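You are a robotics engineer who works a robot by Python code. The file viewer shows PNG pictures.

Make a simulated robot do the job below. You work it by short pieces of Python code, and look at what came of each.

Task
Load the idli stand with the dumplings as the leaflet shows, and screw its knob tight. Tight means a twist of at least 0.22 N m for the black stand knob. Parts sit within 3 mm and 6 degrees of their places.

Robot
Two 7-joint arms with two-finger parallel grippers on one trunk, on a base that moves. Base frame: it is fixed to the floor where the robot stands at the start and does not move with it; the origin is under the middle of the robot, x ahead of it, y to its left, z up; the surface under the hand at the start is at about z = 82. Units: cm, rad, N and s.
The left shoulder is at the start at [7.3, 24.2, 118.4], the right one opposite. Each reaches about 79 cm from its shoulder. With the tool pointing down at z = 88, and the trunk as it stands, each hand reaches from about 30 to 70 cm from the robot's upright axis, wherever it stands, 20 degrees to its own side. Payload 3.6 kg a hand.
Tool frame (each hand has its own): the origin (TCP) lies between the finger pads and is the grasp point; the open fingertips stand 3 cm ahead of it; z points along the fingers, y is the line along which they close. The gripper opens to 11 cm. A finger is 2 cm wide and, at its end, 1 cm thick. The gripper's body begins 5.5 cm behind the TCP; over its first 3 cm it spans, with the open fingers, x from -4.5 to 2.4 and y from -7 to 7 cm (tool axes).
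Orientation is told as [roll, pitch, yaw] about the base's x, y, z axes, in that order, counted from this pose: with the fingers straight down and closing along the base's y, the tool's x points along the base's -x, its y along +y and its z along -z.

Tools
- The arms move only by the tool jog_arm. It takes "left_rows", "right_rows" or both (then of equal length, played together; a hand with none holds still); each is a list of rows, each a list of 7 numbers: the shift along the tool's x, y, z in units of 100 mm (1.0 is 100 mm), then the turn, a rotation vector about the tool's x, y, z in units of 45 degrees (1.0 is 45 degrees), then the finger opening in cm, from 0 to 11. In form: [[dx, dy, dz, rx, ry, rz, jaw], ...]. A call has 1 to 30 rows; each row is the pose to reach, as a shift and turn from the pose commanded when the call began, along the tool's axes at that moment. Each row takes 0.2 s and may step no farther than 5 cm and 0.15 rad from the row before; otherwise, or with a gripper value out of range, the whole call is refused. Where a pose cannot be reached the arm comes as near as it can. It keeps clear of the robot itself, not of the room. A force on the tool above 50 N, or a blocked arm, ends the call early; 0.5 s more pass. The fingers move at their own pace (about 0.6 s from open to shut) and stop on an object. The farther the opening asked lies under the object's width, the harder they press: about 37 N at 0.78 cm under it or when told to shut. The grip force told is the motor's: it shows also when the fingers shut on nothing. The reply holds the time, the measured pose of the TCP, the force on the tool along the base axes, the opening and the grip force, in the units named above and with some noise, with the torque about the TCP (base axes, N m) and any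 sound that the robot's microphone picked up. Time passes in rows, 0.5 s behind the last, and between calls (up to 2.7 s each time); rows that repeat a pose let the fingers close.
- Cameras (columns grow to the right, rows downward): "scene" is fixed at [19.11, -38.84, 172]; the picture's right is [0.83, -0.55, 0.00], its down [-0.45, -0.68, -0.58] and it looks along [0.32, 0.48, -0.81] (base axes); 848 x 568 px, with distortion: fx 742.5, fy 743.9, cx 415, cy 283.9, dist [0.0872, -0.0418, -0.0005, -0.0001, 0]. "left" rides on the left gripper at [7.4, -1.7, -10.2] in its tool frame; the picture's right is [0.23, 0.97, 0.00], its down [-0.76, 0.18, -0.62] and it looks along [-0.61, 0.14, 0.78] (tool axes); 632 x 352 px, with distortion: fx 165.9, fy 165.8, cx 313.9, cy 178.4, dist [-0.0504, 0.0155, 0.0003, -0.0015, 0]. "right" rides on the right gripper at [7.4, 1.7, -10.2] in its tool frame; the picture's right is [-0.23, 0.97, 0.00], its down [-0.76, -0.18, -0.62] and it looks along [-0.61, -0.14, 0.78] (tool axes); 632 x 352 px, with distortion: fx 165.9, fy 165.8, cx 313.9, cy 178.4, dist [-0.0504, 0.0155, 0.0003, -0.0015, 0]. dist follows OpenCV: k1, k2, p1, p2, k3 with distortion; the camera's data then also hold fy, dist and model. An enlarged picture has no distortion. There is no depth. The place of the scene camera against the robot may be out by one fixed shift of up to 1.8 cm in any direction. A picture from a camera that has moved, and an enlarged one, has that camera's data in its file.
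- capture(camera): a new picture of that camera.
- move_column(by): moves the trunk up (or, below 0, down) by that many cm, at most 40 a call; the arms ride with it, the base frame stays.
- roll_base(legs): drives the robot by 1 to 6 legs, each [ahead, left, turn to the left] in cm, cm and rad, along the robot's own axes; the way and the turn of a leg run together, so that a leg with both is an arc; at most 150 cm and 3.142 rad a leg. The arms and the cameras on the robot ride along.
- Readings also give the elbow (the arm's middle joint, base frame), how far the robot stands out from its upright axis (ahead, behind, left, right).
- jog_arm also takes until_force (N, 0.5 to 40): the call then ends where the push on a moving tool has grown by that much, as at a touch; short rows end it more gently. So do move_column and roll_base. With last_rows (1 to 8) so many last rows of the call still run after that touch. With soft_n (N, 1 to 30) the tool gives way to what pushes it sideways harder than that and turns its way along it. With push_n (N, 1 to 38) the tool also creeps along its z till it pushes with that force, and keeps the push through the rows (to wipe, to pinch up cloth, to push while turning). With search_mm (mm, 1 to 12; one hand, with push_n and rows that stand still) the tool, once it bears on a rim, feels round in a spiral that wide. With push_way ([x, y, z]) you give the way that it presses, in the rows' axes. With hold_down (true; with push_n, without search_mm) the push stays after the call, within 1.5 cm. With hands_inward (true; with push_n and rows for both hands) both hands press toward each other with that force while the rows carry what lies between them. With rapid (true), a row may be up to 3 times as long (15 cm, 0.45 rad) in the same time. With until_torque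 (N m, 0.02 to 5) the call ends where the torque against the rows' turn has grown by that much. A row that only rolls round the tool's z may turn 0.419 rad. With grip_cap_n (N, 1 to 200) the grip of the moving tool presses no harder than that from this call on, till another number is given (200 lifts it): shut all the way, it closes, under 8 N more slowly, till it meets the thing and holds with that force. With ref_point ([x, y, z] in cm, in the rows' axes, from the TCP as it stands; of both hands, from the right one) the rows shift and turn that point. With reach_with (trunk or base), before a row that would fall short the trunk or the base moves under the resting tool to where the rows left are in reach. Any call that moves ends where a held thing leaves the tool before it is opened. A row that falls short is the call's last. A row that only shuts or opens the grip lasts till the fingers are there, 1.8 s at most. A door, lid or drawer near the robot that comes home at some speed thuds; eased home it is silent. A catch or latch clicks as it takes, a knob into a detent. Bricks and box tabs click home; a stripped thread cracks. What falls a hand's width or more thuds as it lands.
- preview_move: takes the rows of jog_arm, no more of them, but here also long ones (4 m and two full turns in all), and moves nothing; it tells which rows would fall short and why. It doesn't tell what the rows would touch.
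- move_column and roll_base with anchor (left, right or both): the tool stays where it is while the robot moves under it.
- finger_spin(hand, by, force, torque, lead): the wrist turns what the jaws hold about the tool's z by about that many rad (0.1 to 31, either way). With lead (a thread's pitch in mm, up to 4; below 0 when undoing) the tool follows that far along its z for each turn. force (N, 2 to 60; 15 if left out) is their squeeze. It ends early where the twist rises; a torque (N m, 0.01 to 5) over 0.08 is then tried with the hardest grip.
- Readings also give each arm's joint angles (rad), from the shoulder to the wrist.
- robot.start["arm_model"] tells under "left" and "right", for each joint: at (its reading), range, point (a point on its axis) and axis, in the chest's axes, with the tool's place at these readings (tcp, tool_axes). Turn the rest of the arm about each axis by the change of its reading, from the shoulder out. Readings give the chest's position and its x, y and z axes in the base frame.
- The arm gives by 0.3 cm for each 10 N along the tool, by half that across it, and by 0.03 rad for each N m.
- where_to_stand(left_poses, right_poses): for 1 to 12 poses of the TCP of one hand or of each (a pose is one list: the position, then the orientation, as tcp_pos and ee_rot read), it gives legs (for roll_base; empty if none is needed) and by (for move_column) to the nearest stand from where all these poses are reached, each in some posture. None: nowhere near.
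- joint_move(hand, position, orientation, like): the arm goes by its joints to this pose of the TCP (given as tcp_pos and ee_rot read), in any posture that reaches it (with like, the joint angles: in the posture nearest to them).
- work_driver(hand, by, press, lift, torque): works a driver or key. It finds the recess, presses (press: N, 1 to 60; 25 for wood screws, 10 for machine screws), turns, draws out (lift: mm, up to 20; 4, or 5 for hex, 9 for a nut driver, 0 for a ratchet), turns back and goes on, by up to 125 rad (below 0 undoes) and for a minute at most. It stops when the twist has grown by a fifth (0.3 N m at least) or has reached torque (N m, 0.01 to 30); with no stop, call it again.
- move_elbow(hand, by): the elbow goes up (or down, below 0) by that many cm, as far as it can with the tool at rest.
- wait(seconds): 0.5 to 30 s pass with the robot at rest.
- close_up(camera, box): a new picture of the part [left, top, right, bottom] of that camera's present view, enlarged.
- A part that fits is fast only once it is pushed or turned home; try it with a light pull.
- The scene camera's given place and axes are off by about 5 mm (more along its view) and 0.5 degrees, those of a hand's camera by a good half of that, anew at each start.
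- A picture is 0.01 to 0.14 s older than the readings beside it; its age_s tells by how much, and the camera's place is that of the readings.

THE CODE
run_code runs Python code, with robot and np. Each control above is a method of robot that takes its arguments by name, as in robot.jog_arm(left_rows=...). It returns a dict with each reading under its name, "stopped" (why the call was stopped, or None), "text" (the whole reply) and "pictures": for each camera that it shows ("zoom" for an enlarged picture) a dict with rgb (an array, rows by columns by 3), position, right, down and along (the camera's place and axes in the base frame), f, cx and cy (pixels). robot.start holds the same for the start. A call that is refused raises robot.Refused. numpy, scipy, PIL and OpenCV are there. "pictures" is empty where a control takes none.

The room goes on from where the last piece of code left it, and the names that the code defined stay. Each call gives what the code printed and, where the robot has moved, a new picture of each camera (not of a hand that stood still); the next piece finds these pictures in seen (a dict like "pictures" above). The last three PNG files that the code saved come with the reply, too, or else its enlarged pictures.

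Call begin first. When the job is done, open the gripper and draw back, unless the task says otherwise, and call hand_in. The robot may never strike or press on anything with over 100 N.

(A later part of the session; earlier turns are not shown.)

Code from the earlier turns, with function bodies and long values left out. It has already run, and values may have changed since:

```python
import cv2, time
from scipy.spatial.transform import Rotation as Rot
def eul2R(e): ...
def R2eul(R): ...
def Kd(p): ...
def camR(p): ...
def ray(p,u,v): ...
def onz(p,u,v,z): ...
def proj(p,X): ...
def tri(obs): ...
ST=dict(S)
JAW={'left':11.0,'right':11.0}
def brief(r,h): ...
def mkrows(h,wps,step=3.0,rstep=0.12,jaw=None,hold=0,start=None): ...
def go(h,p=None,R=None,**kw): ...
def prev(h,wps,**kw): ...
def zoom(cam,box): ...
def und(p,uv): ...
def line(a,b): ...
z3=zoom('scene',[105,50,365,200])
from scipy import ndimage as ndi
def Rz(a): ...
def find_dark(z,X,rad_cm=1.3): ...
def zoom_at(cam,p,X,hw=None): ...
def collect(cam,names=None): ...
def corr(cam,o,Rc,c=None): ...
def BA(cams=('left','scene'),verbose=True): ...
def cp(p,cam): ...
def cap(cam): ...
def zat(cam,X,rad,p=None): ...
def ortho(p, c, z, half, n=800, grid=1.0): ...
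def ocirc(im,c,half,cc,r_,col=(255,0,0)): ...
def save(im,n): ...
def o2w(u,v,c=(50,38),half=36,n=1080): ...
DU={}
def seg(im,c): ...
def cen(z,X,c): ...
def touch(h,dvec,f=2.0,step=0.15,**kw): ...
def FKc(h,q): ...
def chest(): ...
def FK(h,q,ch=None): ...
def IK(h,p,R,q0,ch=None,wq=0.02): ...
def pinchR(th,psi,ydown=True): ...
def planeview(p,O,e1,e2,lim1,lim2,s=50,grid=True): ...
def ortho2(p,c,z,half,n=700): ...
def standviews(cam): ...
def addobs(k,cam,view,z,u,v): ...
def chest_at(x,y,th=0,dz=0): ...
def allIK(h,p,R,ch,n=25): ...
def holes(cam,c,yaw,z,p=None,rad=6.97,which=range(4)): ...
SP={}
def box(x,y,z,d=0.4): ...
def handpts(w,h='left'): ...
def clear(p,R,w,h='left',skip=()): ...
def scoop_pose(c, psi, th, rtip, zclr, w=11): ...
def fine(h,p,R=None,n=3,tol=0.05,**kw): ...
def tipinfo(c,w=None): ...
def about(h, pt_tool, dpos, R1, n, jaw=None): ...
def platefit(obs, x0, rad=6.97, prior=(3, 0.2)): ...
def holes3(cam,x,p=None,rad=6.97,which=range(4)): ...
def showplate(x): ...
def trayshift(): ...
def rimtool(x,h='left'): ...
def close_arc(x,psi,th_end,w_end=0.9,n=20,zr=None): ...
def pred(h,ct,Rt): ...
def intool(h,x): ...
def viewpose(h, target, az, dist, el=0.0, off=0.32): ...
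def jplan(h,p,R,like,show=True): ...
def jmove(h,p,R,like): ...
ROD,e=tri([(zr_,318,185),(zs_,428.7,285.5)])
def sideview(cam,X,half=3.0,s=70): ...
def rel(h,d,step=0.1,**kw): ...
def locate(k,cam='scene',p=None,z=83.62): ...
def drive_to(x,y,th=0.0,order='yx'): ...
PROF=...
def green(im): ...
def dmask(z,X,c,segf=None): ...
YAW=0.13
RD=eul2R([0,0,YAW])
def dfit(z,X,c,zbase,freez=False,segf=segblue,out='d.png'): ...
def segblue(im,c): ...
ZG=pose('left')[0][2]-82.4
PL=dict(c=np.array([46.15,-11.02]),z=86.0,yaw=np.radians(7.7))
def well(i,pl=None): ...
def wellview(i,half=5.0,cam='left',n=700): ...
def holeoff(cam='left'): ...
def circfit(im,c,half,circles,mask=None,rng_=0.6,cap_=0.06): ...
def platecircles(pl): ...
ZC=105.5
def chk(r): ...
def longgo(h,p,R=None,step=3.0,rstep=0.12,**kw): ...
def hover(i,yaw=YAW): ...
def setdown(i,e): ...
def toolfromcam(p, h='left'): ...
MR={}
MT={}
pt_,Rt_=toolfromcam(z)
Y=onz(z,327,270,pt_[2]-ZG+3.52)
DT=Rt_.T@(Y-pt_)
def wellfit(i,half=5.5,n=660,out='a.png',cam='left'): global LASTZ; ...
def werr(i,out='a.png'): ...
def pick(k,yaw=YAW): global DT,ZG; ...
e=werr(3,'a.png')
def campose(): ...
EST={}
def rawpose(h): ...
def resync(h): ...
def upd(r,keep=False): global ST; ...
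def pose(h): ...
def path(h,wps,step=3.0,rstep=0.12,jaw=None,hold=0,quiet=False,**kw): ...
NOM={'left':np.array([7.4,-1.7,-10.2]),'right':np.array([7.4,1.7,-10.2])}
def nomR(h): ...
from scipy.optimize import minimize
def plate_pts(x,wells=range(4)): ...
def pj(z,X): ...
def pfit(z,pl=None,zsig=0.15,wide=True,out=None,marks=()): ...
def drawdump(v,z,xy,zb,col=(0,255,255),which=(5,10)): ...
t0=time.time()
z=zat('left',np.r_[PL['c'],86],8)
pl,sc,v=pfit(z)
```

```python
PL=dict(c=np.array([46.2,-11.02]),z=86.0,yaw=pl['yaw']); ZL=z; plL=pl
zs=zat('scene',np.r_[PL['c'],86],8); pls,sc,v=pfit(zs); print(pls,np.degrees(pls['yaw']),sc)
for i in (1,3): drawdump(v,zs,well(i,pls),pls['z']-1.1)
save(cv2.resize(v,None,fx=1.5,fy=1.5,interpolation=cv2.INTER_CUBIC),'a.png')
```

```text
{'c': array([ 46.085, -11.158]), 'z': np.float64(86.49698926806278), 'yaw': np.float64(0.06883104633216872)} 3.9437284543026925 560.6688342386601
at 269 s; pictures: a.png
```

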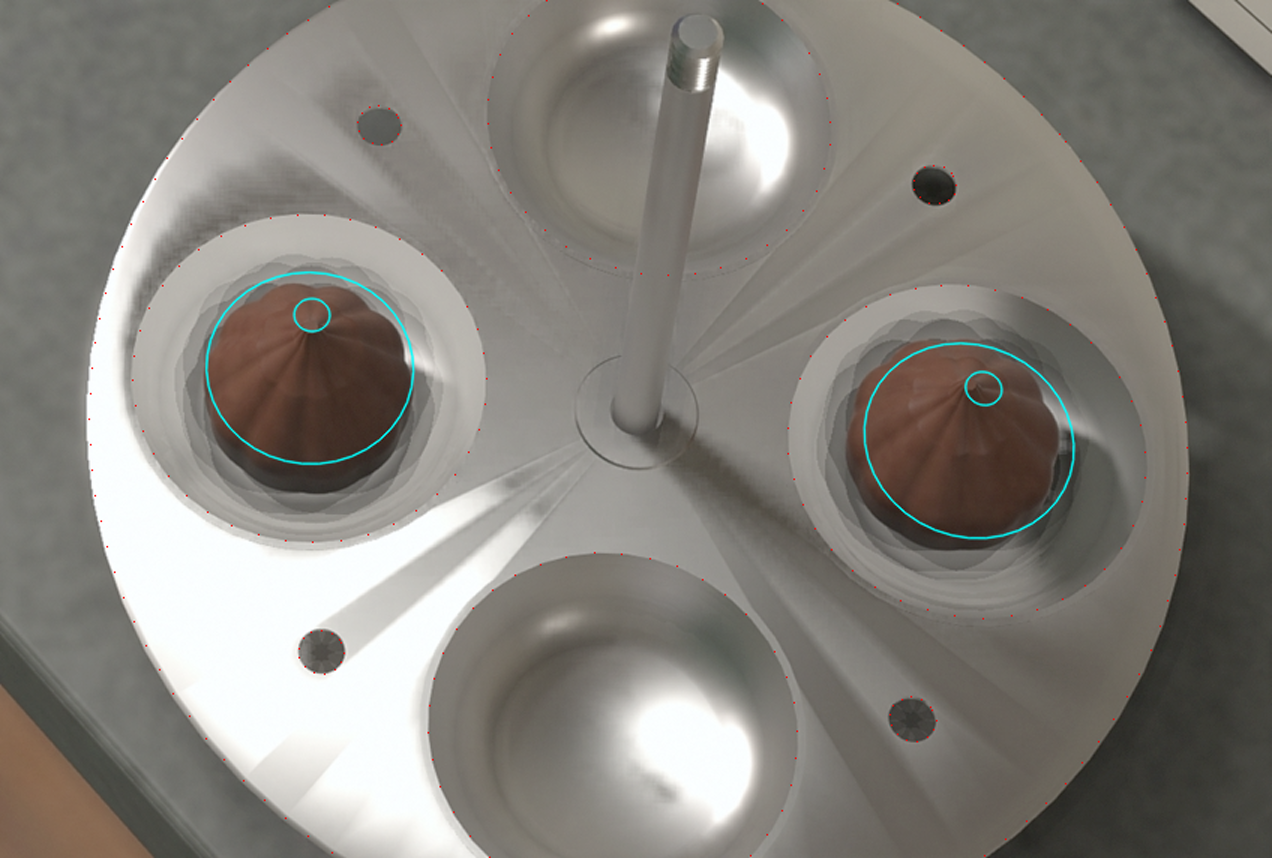

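```python
def inplate(z,pl):
    q=dict(z); Rq=Rz(-pl['yaw']); q['position']=Rq@(z['position']-np.r_[pl['c'],pl['z']])
    for k in ('right','down','along'): q[k]=Rq@z[k]
    return q
P0=dict(c=np.zeros(2),yaw=0,z=0)
for i,a,b in [(1,(310,323),(848,226)),(3,(968,380),(467,493))]:
    X,e=tri([(inplate(zs,pls),a[0]/1.5-.17,a[1]/1.5-.17),(inplate(ZL,plL),b[0]/2-.25,b[1]/2-.25)]); print(i,X[:2]-well(i,P0),X[2],e)
def wellfit2(i,out='a.png',wide=False,held=True):
    global LASTZ,LASTPL
    z=zat('left',np.r_[well(i),PL['z']],6.5); pl,sc,v=pfit(z,wide=wide); LASTZ,LASTPL=z,pl
    p,R=toolfromcam(z)
    if held: drawdump(v,z,(p+R@DT)[:2],p[2]-ZG,(0,255,0),(10,))
    else: drawdump(v,z,well(i,pl),pl['z']-1.15)
    if out: save(cv2.resize(v,None,fx=1.5,fy=1.5,interpolation=cv2.INTER_CUBIC),out)
    e=well(i,pl)-(p+R@DT)[:2]; h=p[2]-pl['z']
    print('to go',e,'tcp over plate',round(h,2),'est',round(pose('left')[0][2]-PL['z'],2),'yaw',round(np.degrees(pl['yaw']),2),'score',round(sc)); return e,h
t=well(3)+np.array([-0.05,0.3])
r=go('left',[t[0],t[1],ZC],RD,jaw=4.7,hold=2,quiet=True)
r=go('left',[t[0],t[1],90.2],RD,step=0.8,until_force=4,hold=1)
DT=np.zeros(3); e,h=wellfit2(3,held=False)
```

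```text
1 [-0.066 -0.058] 2.2658847650321494 [0.01, 0.01]
3 [-0.113  0.311] 2.3314567679001335 [0.06, 0.06]
t 277.2 left pos [50.4, -14.17, 90.22] rot [-0.004, 0.0, 0.133] F [-0.4, -0.1, 0.0] T [-0.01, 0.0, -0.02] w 4.67 gf 0.1 stop None
   >> ["left joints allow a turn about the tool's z of: [5.061, -1.047]"]
to go [-0.098 -0.472] tcp over plate 4.21 est 4.21 yaw 4.0 score 304
at 277 s; pictures: scene, left, a.png
```

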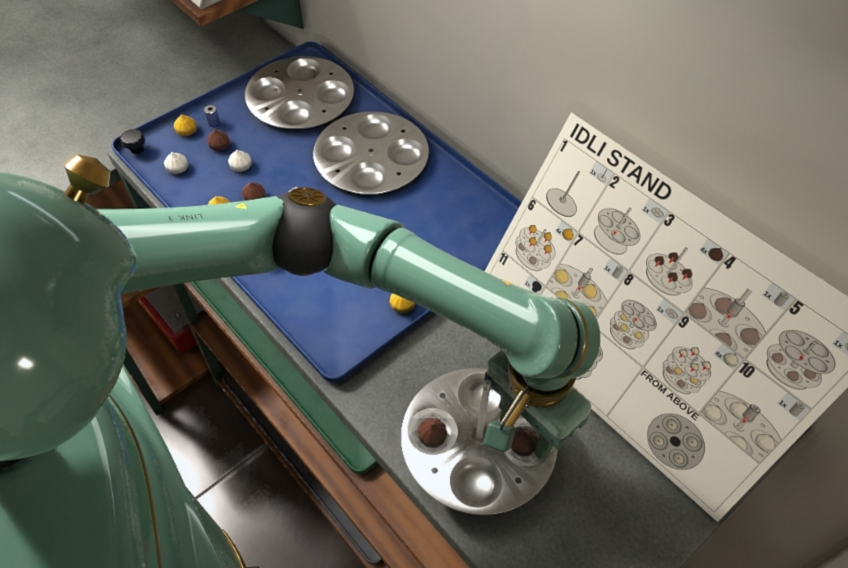

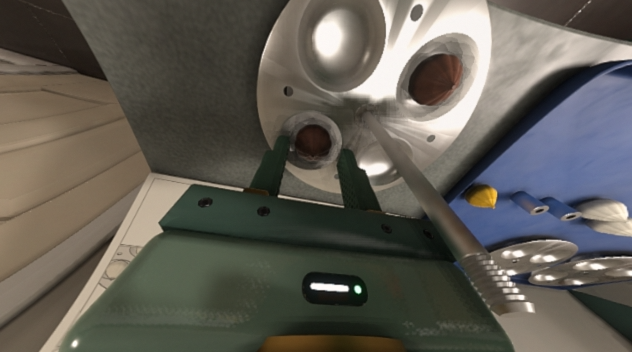

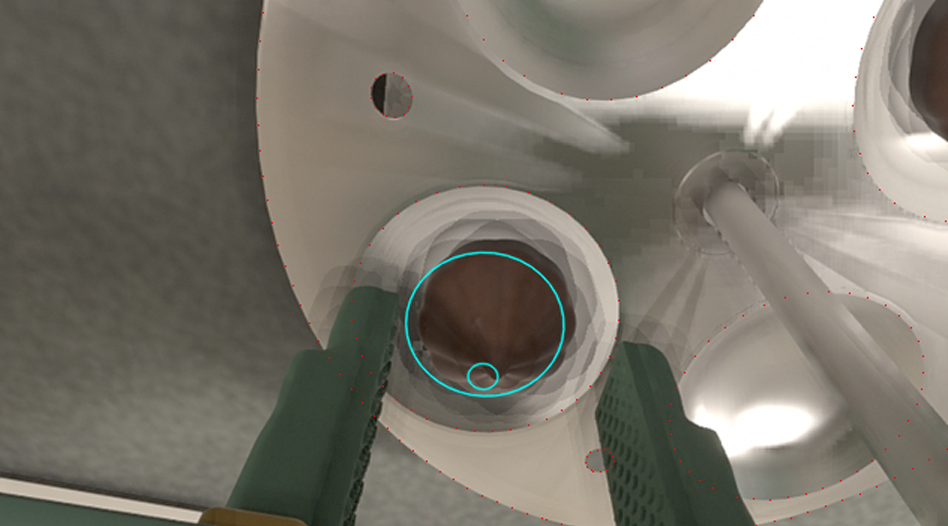

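```python
r=rel('left',[-0.23,-0.15,-0.6],step=0.2,until_force=3.5,hold=1,quiet=True)
e,h=wellfit2(3,held=False,out=None)
r=rel('left',[(e[0]-0.13)*0.8,(e[1]+0.3)*0.8,3.17-h],step=0.15,until_force=3.5,hold=1,quiet=True)
e,h=wellfit2(3,held=False,out=None)
ZG=h+1.2
r=go('left',None,None,jaw=0,hold=6,grip_cap_n=5)
r=rel('left',[0,0,0.5],step=0.15,hold=1)
DT=np.array([0.0,0.0,0]); e,h=wellfit2(3)
z=zat('left',pose('left')[0]-[0,0,ZG-1.5],2.4); save((255*(z['rgb']/255.)**0.6).astype(np.uint8),'b.png')
```

```text
to go [ 0.055 -0.338] tcp over plate 3.66 est 3.6 yaw 3.83 score 283
to go [ 0.2   -0.256] tcp over plate 3.22 est 3.11 yaw 3.96 score 280
t 281.9 left pos [50.16, -14.47, 89.08] rot [-0.004, 0.001, 0.133] F [0.4, 0.0, 1.3] T [-0.02, 0.02, 0.0] w 3.44 gf 3.3 stop None
   >> ["left joints allow a turn about the tool's z of: [5.061, -1.047]"]
t 283.0 left pos [50.02, -14.44, 89.76] rot [-0.004, 0.001, 0.133] F [-0.5, -0.1, 0.0] T [-0.01, 0.02, 0.01] w 3.44 gf 3.1 stop None
   >> ["left joints allow a turn about the tool's z of: [5.061, -1.047]"]
to go [ 0.211 -0.288] tcp over plate 3.7 est 3.64 yaw 4.02 score 249
at 283 s; pictures: scene, left, a.png, b.png
```

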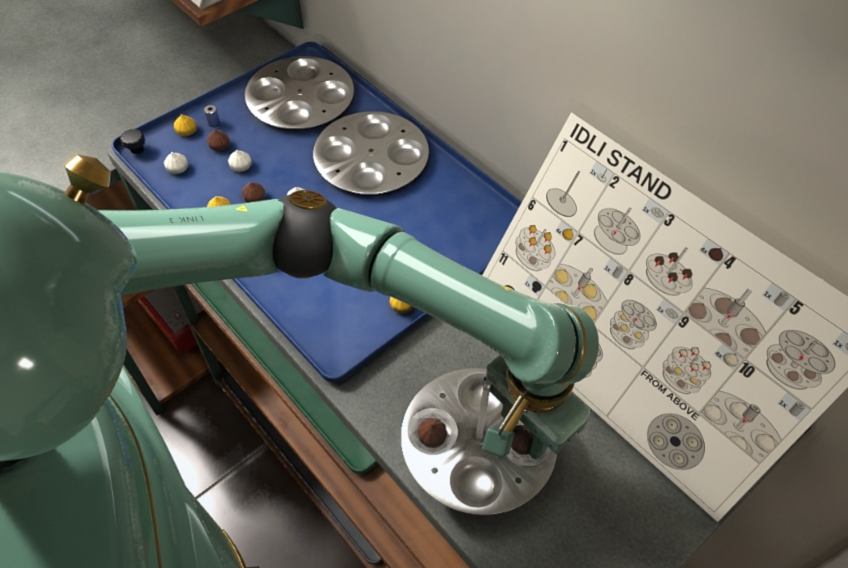

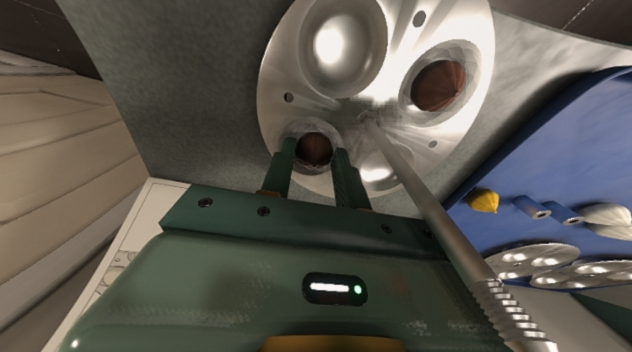

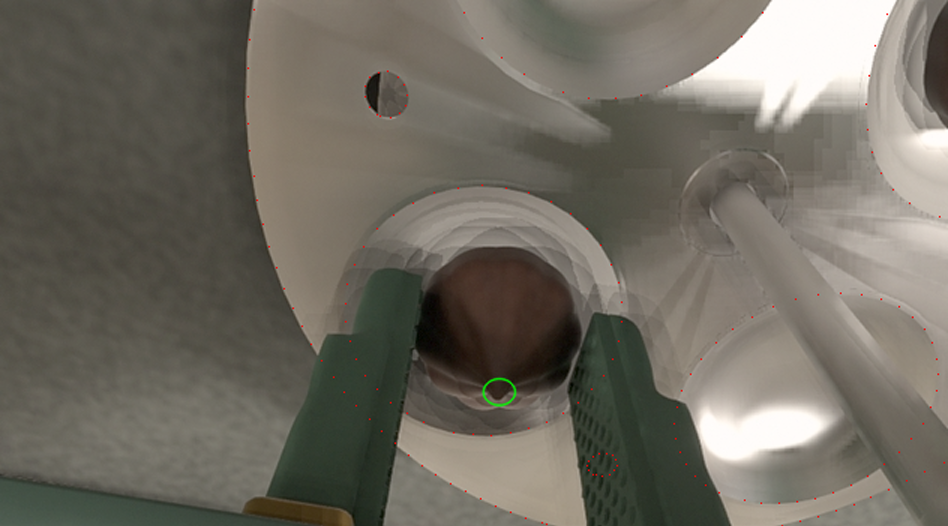

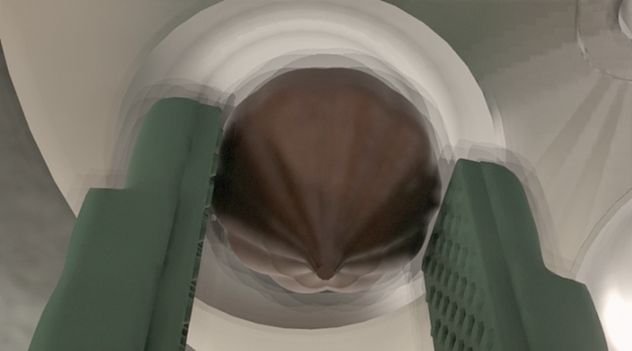

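```python
DT=np.array([-0.04,0,0])
def setdown(i,e,h,hr=3.17):
    assert np.linalg.norm(e)<0.8
    if h>hr+0.55 or np.linalg.norm(e)>0.1:
        chk(rel('left',[e[0]*0.9,e[1]*0.9,hr+0.35-h],step=0.2,until_force=3.5,hold=1,quiet=True)); e,h=wellfit2(i,out=None)
    for it in range(5):
        if np.linalg.norm(e)<0.09 and h<hr+0.1: break
        assert np.linalg.norm(e)<0.5 and h>hr-0.2
        chk(rel('left',[e[0]*0.75,e[1]*0.75,hr-h],step=0.15,until_force=3.5,hold=1,quiet=True)); e,h=wellfit2(i,out='b.png')
    assert np.linalg.norm(e)<0.14
    r=go('left',None,None,jaw=round(ST['left_grip_width']+0.65,2),hold=3,quiet=True)
    chk(rel('left',[0,0,4.0],step=0.6,until_force=4,hold=1,quiet=True))
    wellfit2(i,out='b.png',held=False,wide=True); PL['yaw']=LASTPL['yaw']
setdown(3,e,h)
```

```text
to go [-0.048 -0.037] tcp over plate 3.46 est 3.45 yaw 3.9 score 249
to go [-0.018  0.017] tcp over plate 3.2 est 3.18 yaw 3.91 score 251
to go [0.026 0.062] tcp over plate 7.15 est 7.21 yaw 3.86 score 305
at 288 s; pictures: scene, left, b.png
```

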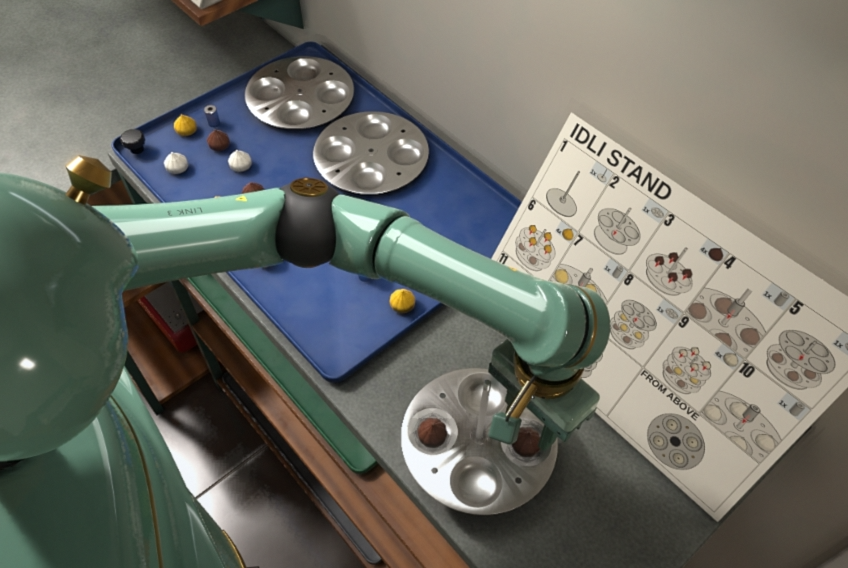

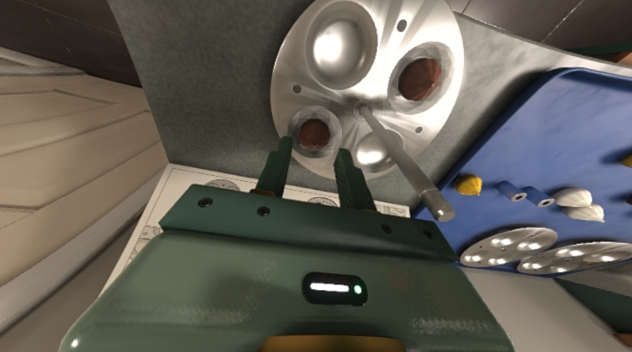

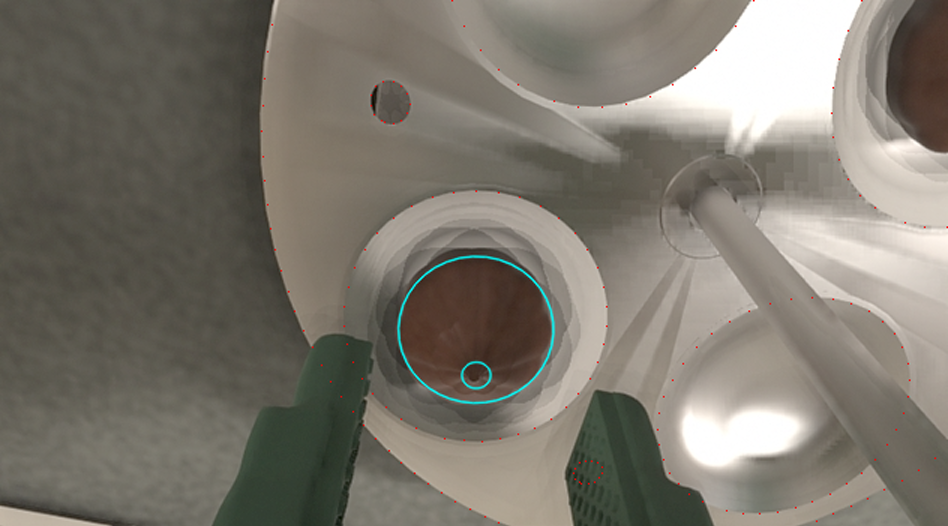

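```python
def pick(k,yaw=YAW):
    global DT,ZG
    X=DU[k]; R=eul2R([0,0,yaw]); p,_=pose('left')
    if p[2]<ZC-0.5: chk(rel('left',[0,0,ZC-p[2]],step=1.2,until_force=5,quiet=True))
    longgo('left',[X[0],X[1],ZC-2],R,jaw=5.1)
    chk(go('left',[X[0],X[1],90.0],R,step=2.0,hold=2,quiet=True))
    z=zat('left',X,2.6); Y=dfit(z,X,k[0],82.4,segf=segblue,out=None); pc,_=toolfromcam(z)
    assert np.linalg.norm(Y[:2]-X[:2])<0.8
    t=pose('left')[0][:2]+(Y-pc)[:2]
    chk(go('left',[t[0],t[1],86.48],R,step=0.5,until_force=4,hold=1,quiet=True))
    r=go('left',None,None,jaw=0,hold=6,grip_cap_n=5,quiet=True)
    ZG=pose('left')[0][2]-82.4
    r=chk(rel('left',[0,0,4],step=1.0,hold=2,quiet=True))
    p,R=pose('left'); z=zat('left',p-[0,0,ZG-1.5],2.4); p,R=toolfromcam(z); Y=dfit(z,p,k[0],p[2]-ZG,segf=segblue,out='a.png')
    DT=R.T@(Y-p); DT[2]=0; print('in tool',DT,'ZG',round(ZG,2),'w',r['left_grip_width'],r['left_grip_force'])
    assert 3.1<r['left_grip_width']<3.8 and np.linalg.norm(DT)<0.5
def hover(i,yaw=YAW):
    R=eul2R([0,0,yaw]); p,_=pose('left'); t=well(i)-(R@DT)[:2]
    chk(go('left',[p[0],p[1],ZC],None,step=3,quiet=True))
    longgo('left',[t[0],t[1],ZC],R,hold=1)
    chk(go('left',[t[0],t[1],PL['z']+4.3],R,step=0.8,until_force=4,hold=1,quiet=True))
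    return wellfit2(i,'b.png',wide=True)
pick('B3'); e,h=hover(2,0.07); setdown(2,e,h)
```

```text
dfit [42.458 42.825 82.4   -0.019] n 576 rms 0.034
dfit [42.526 42.641 86.424 -0.035] n 497 rms 0.047
in tool [ 0.14  -0.008  0.   ] ZG 4.12 w 3.44 6.9
to go [-0.157 -0.274] tcp over plate 4.22 est 4.31 yaw 4.22 score 309
to go [-0.087  0.004] tcp over plate 3.55 est 3.6 yaw 4.26 score 305
to go [-0.108 -0.044] tcp over plate 3.21 est 3.23 yaw 3.92 score 311
to go [-0.004 -0.017] tcp over plate 3.22 est 3.19 yaw 4.0 score 308
to go [0.015 0.017] tcp over plate 7.08 est 7.18 yaw 3.83 score 337
at 326 s; pictures: scene, left, a.png, b.png
```

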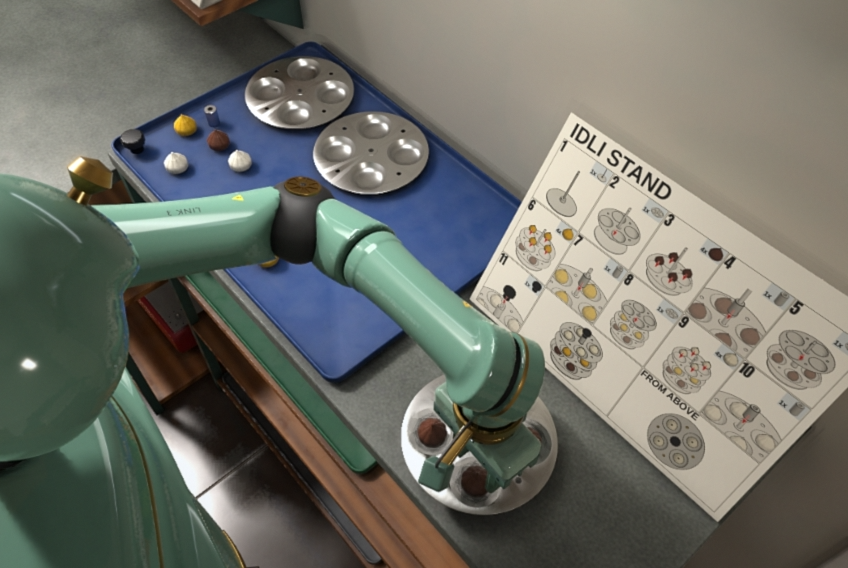

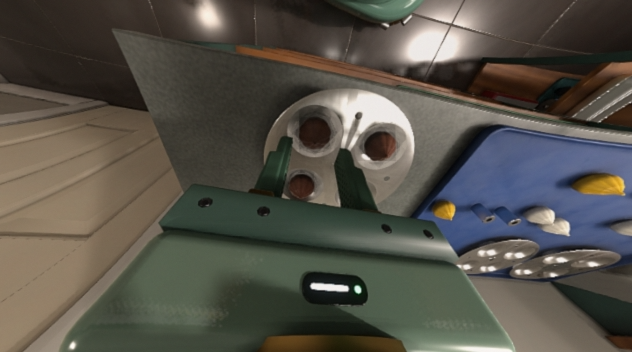

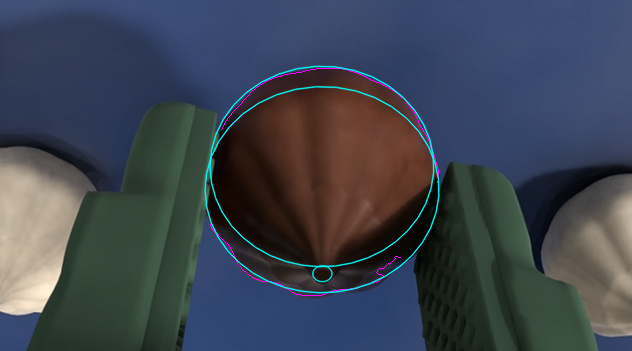

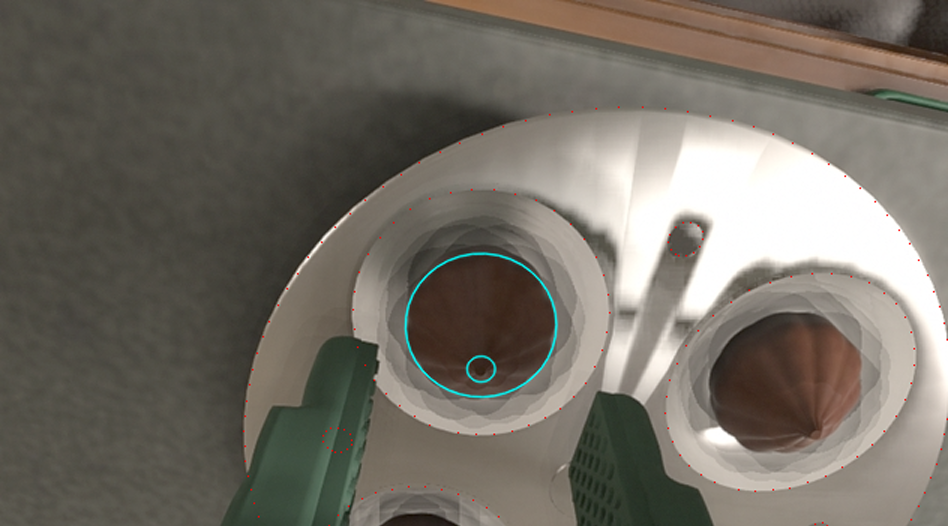

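```python
for k in ('B1','B2','B3'): DU.pop(k,None)
chk(rel('left',[0,0,ZC-pose('left')[0][2]],step=1.2,until_force=5,quiet=True))
SP[3]=onz(cp(z3,'scene'),339,234,85.44); print(SP[3])
print(clear(np.r_[DU['B4'][:2],86.48],RD,5.1,skip=('B4',)))
pick('B4')
y0=PL['yaw']-np.pi/2; t=well(0)
prev('left',[([43,56,ZC],None),([t[0],t[1],ZC],[0,0,y0]),([t[0],t[1],89.1],[0,0,y0])])
```

```text
[44.651 62.016 85.44 ]
({'Y4': 1.46, 'W3': 0.9, 3: 1.15}, 83.48)
dfit [43.071 56.517 82.4   -0.013] n 569 rms 0.033
dfit [43.11  56.257 86.402 -0.018] n 484 rms 0.033
in tool [ 0.081 -0.014  0.   ] ZG 4.03 w 3.47 5.1
every row is in reach
at 345 s; pictures: scene, left, a.png
```

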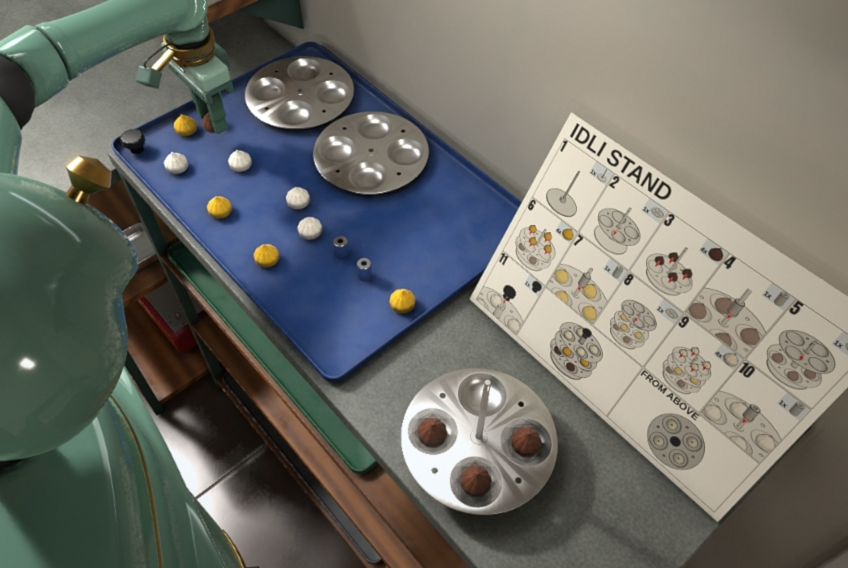

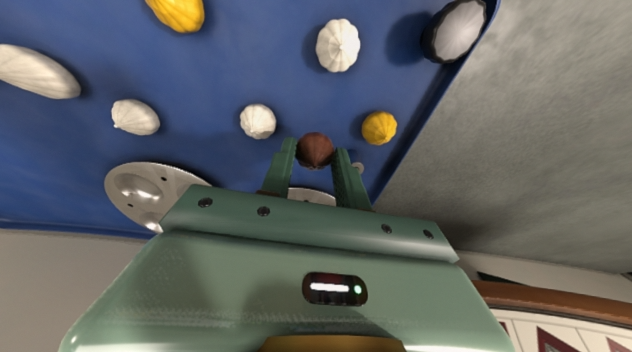

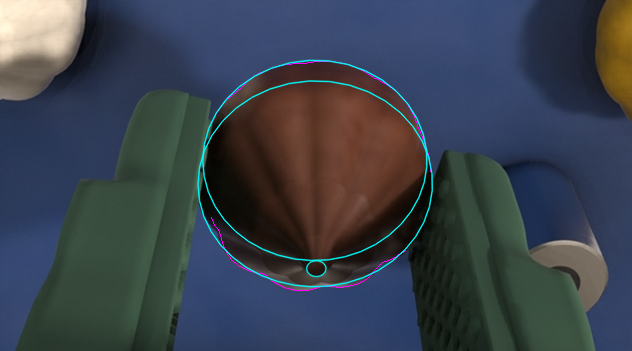

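```python
DU.pop('B4')
e,h=hover(0,y0); setdown(0,e,h)
chk(rel('left',[0,0,ZC-pose('left')[0][2]],step=1.2,until_force=5,quiet=True))
```

```text
to go [0.16 0.21] tcp over plate 4.21 est 4.3 yaw 3.97 score 350
to go [-0.109  0.064] tcp over plate 3.64 est 3.63 yaw 4.05 score 346
to go [-0.022 -0.028] tcp over plate 3.09 est 3.12 yaw 4.22 score 332
to go [-0.096  0.047] tcp over plate 7.08 est 7.14 yaw 3.91 score 419
at 369 s; pictures: scene, left, b.png
```

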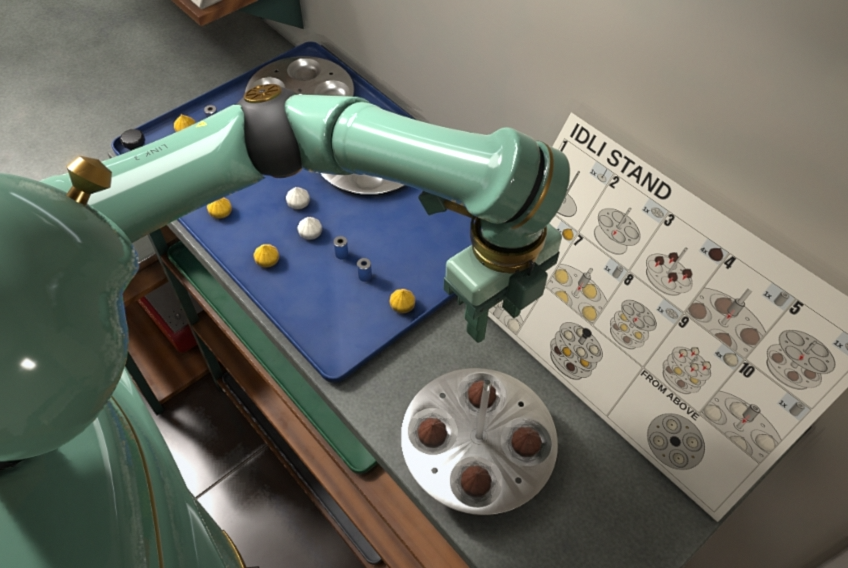

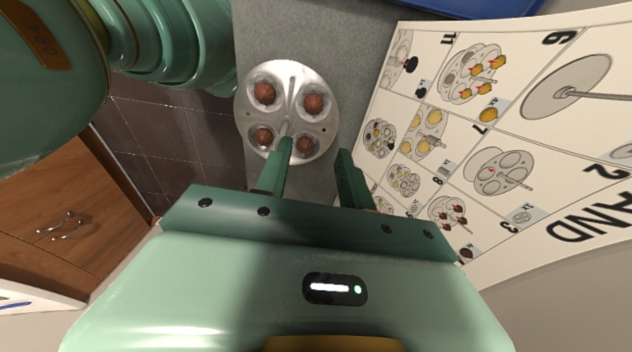

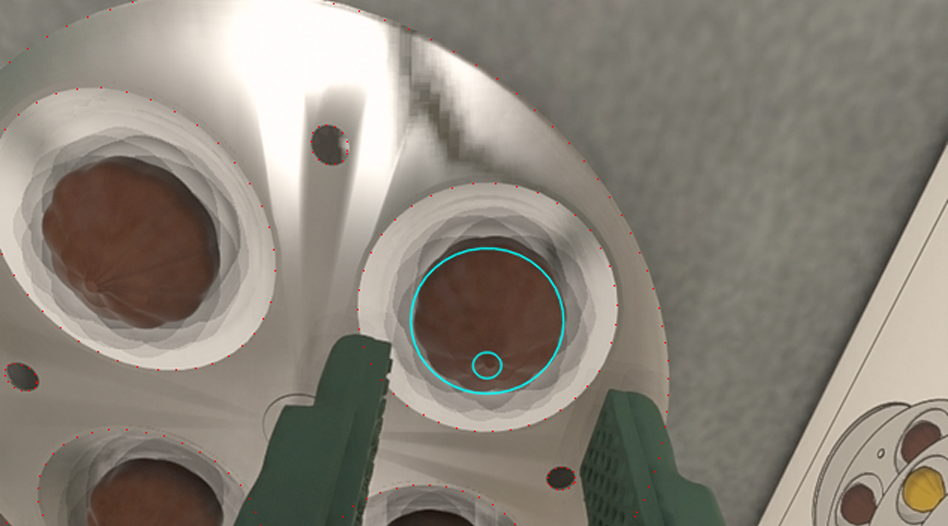

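```python
def topcheck(out='a.png',yaw=None):
    yaw=YAW if yaw is None else yaw
    R=eul2R([0,-0.2,yaw]); cpos=np.r_[PL['c']+Rz(yaw)[:2,:2]@np.array([-5.0,1.5]),116]; 
    longgo('left',cpos-R@MT['left'],R,hold=2,jaw=9)
    z=zat('left',np.r_[PL['c'],PL['z']],8.5); pl,sc,v=pfit(z); print(pl,np.degrees(pl['yaw']),sc)
    im=ortho(z,pl['c'],pl['z']+2.31,9,n=900); im=(255*(im/255.)**0.7).astype(np.uint8)
    for i in range(4): ocirc(im,pl['c'],9,well(i,pl),0.3,(0,255,255))
    save(im,out); PL['yaw']=pl['yaw']
topcheck()
SP[1]=SP[1]+[0.3,-0.03,0]; SP[2]=SP[2]+[0.27,-0.02,0]
TS=np.radians(42); GP=np.array([0,0,2.0])
for ps_ in (0.07,-1.5):
    R=eul2R([0,-TS,ps_]); print(ps_,clear(np.r_[SP[1][:2],84.5]-R@GP,R,3.4,skip=(1,)))
    prev('left',[(np.r_[SP[1][:2],104]-R@GP,R),(np.r_[SP[1][:2],84.5]-R@GP,R),(np.r_[SP[1][:2],104]-R@GP,R),(np.r_[PL['c'],104]-R@GP,R),(np.r_[PL['c'],88.2]-R@GP,R)])
pv,Rv=viewpose('right',ROD+[0,0,0.3],np.radians(85),27); prev('right',[(pv,Rv)])
```

```text
{'c': array([ 46.161, -11.077]), 'z': np.float64(86.01109831635188), 'yaw': np.float64(0.06484698712171086)} 3.7154586762132342 509.11907864041285
0.07 ({2: 1.55}, 83.09)
every row is in reach
-1.5 ({'W1': 1.82, 'W2': 1.51, 2: 1.86}, 83.09)
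every row is in reach
every row is in reach
at 372 s; pictures: scene, left, a.png
```

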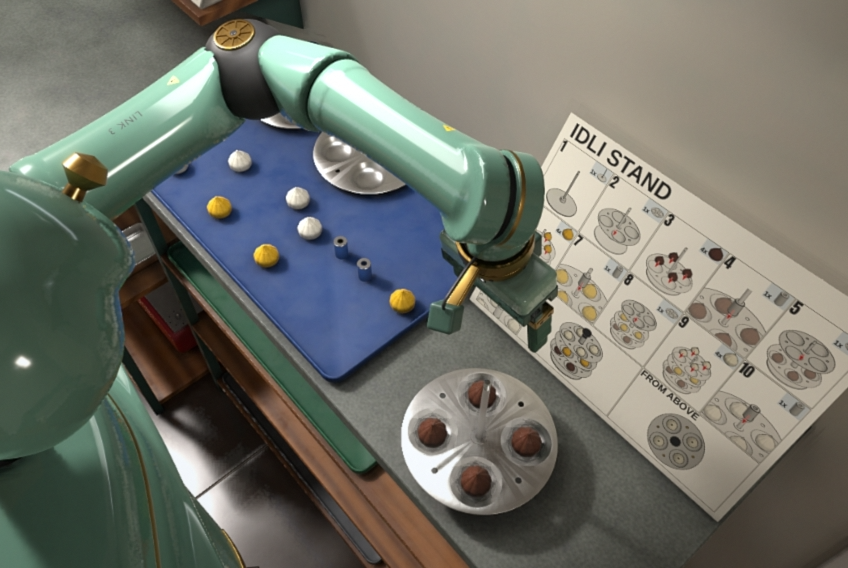

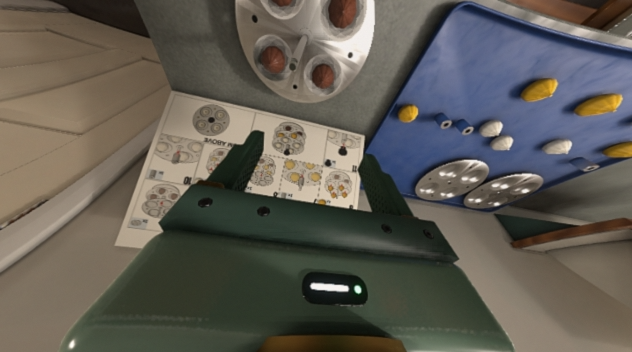

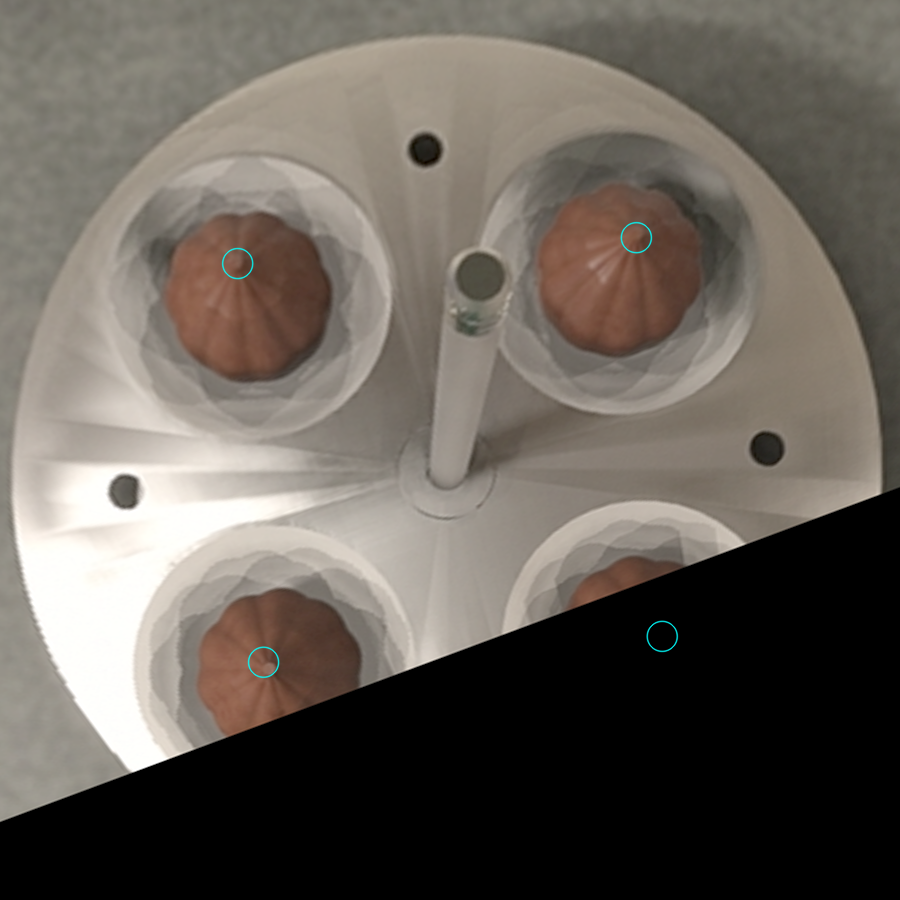

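```python
RS=eul2R([0,-TS,0.07])
longgo('left',np.r_[SP[1][:2]-[1,4],106]-RS@GP,RS,jaw=3.6)
r=go('left',np.r_[SP[1][:2],89.0]-RS@GP,RS,step=1.5,hold=2); print(r['left_joint angles'],r['left_elbow'])
r=go('right',pv,Rv,step=2,hold=2)
def findhole(cam,X,out=None):
    z=zat(cam,X,1.2); im=ortho(z,X,X[2],1.6,n=320)
    off,sc=circfit(im,X,1.6,[(X[:2],0.44,1.0),(X[:2],0.9,1.0)],rng_=0.7)
    ocirc(im,X,1.6,X[:2]+off,0.44); ocirc(im,X,1.6,X[:2]+off,0.9)
    return X[:2]+off,im,z
a,im1,z=findhole('left',SP[1]); b,im2,_=findhole('scene',SP[1]); print(a,b,toolfromcam(z)[0]-pose('left')[0])
save(np.hstack([im1,im2]),'a.png')
```

```text
t 378.2 left pos [47.63, 19.82, 90.49] rot [0.006, -0.731, 0.068] F [0.2, 0.3, -0.9] T [-0.02, 0.04, -0.01] w 3.53 gf 0.1 stop None
   >> ["left joints allow a turn about the tool's z of: [5.236, -1.222]"]
[1.326, 1.175, -1.635, 2.292, 0.819, -1.419, 1.88] [21.9, 43.43, 112.05]
t 380.8 right pos [46.5, -26.17, 103.66] rot [0.006, -1.233, 1.474] F [-0.5, -0.4, 0.4] T [0.05, 0.02, -0.02] w 10.99 gf 0.2 stop None
   >> ["right joints allow a turn about the tool's z of: [1.571, -4.712]"]
[49.133 19.859] [48.763 19.699] [ 0.147 -0.023  0.045]
at 381 s; pictures: scene, right, left, a.png
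```

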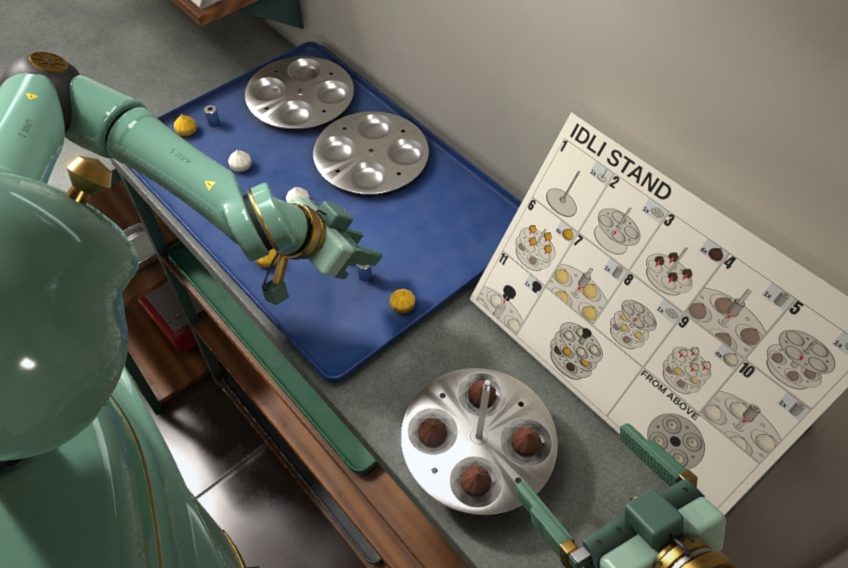

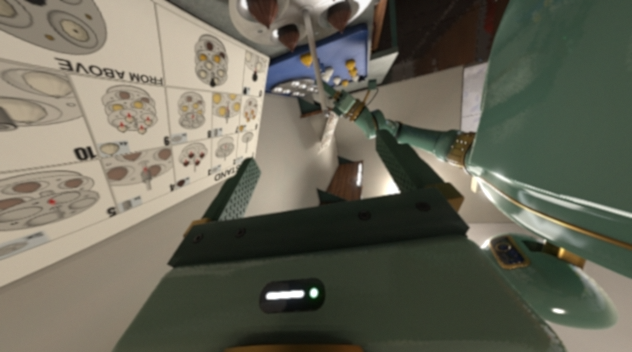

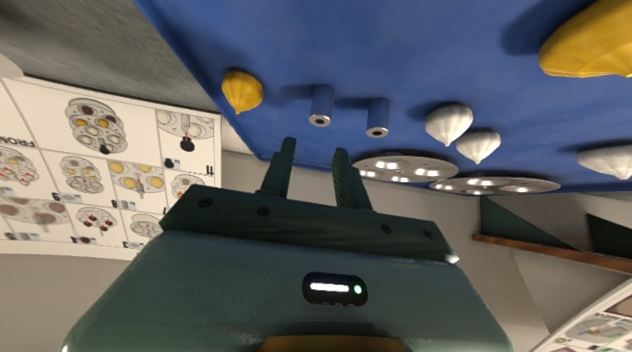

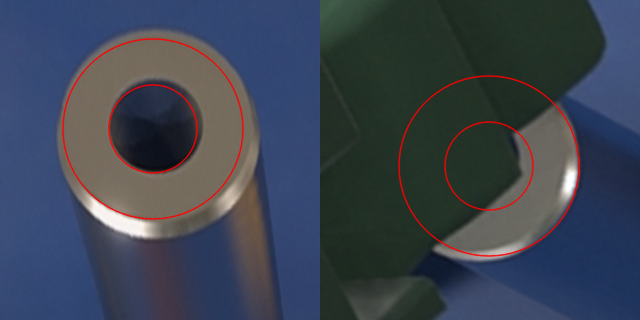

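```python
r=go('left',np.array([48.95,19.85,84.55])-RS@GP,RS,step=0.5,until_force=4,hold=1)
r=go('left',None,None,jaw=0,hold=6,grip_cap_n=15)
ZS=pose('left')[0][2]-82.43; print(ZS)
r=rel('left',[0,0,5],step=0.8,hold=1)
SB=np.array([48.95,19.85,82.43+5])
save(np.hstack([sideview('left',SB+[0,0,1.5],2.2,100),sideview('right',SB+[0,0,1.5],2.2,100)]),'a.png')
```

```text
t 383.1 left pos [47.67, 19.78, 85.99] rot [0.004, -0.731, 0.07] F [-1.0, -0.5, -0.8] T [0.02, -0.01, -0.03] w 3.53 gf 0.0 stop None
   >> ["left joints allow a turn about the tool's z of: [5.236, -1.222]"]
t 385.5 left pos [47.69, 19.73, 86.02] rot [-0.001, -0.737, 0.075] F [0.5, -0.4, 2.4] T [-0.01, 0.01, -0.02] w 1.92 gf 12.5 stop None
   >> ["left joints allow a turn about the tool's z of: [5.236, -1.222]"]
3.591842459765985
t 387.3 left pos [47.73, 19.76, 91.06] rot [-0.001, -0.733, 0.075] F [-0.6, 0.1, -0.3] T [0.0, -0.05, -0.04] w 1.92 gf 13.3 stop None
   >> ["left joints allow a turn about the tool's z of: [5.236, -1.222]"]
left picture right = [ 0.193 -0.981  0.   ]
right picture right = [ 0.995 -0.095  0.   ]
at 387 s; pictures: scene, left, a.png
```

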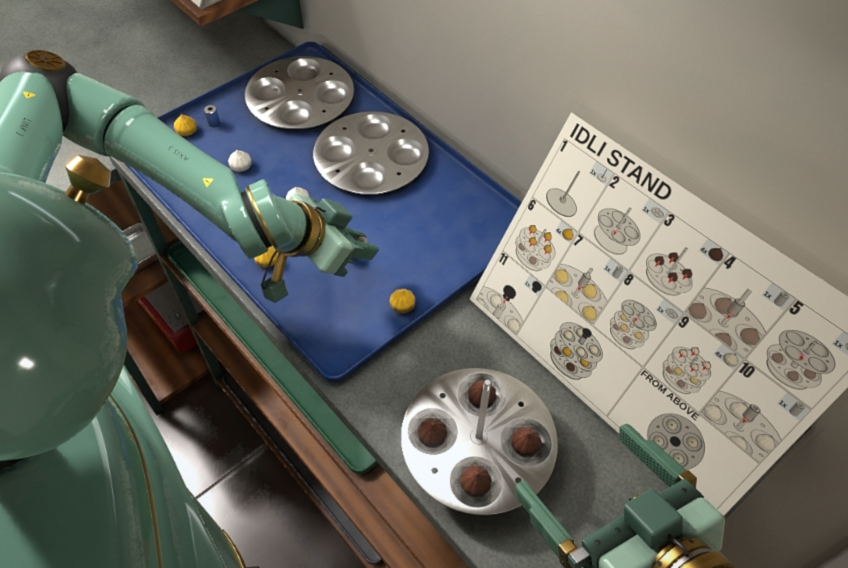

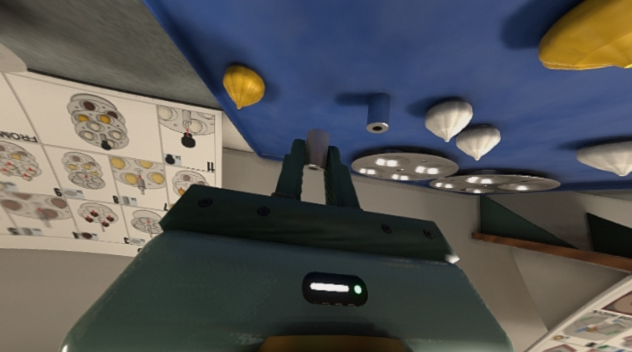

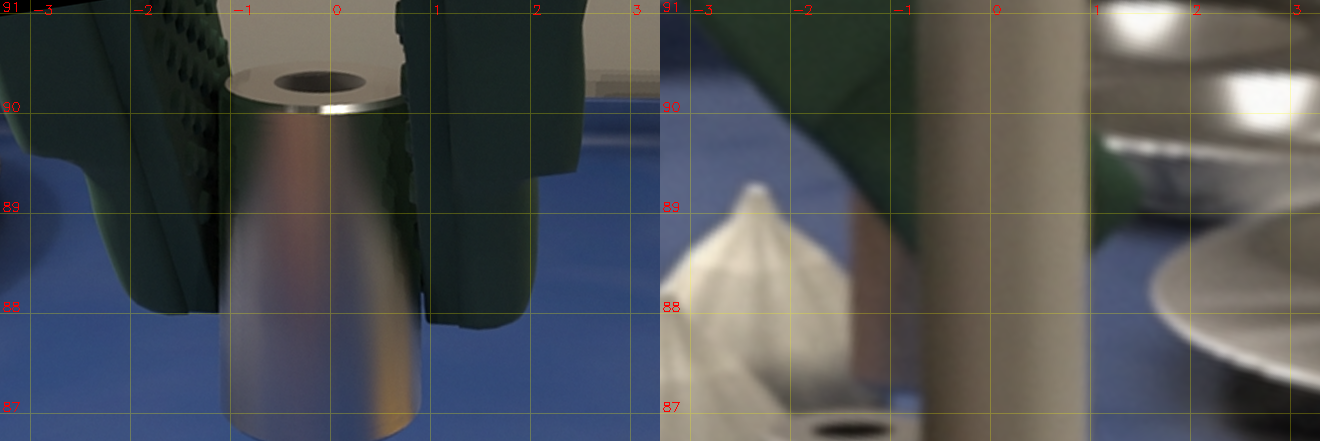

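```python
SP.pop(1)
ROD=np.array([46.2,-11.05,99.78]); off=RS@GP
chk(rel('left',[0,0,102.3+ZS-pose('left')[0][2]],step=2,quiet=True))
longgo('left',[ROD[0]-off[0],ROD[1]-off[1],102.3+ZS],RS,step=2.5)
r=go('left',[ROD[0]-off[0],ROD[1]-off[1],100.5+ZS],RS,step=0.4,hold=2,until_force=4); print(r['left_joint angles'])
def two(dz=0.5,half=2,s=110): save(np.hstack([sideview('left',ROD+[0,0,dz],half,s),sideview('right',ROD+[0,0,dz],half,s)]),'a.png')
two(0.8)
```

```text
t 393.9 left pos [45.0, -11.09, 104.06] rot [0.002, -0.734, 0.066] F [1.0, -0.1, -0.1] T [0.02, -0.02, 0.07] w 1.92 gf 12.7 stop None
   >> ["left joints allow a turn about the tool's z of: [5.934, -0.349]"]
[1.874, 0.098, -1.7, 2.016, 1.712, -2.11, 2.707]
left picture right = [ 0.19  -0.982  0.   ]
right picture right = [ 0.995 -0.102  0.   ]
at 394 s; pictures: scene, left, a.png
```

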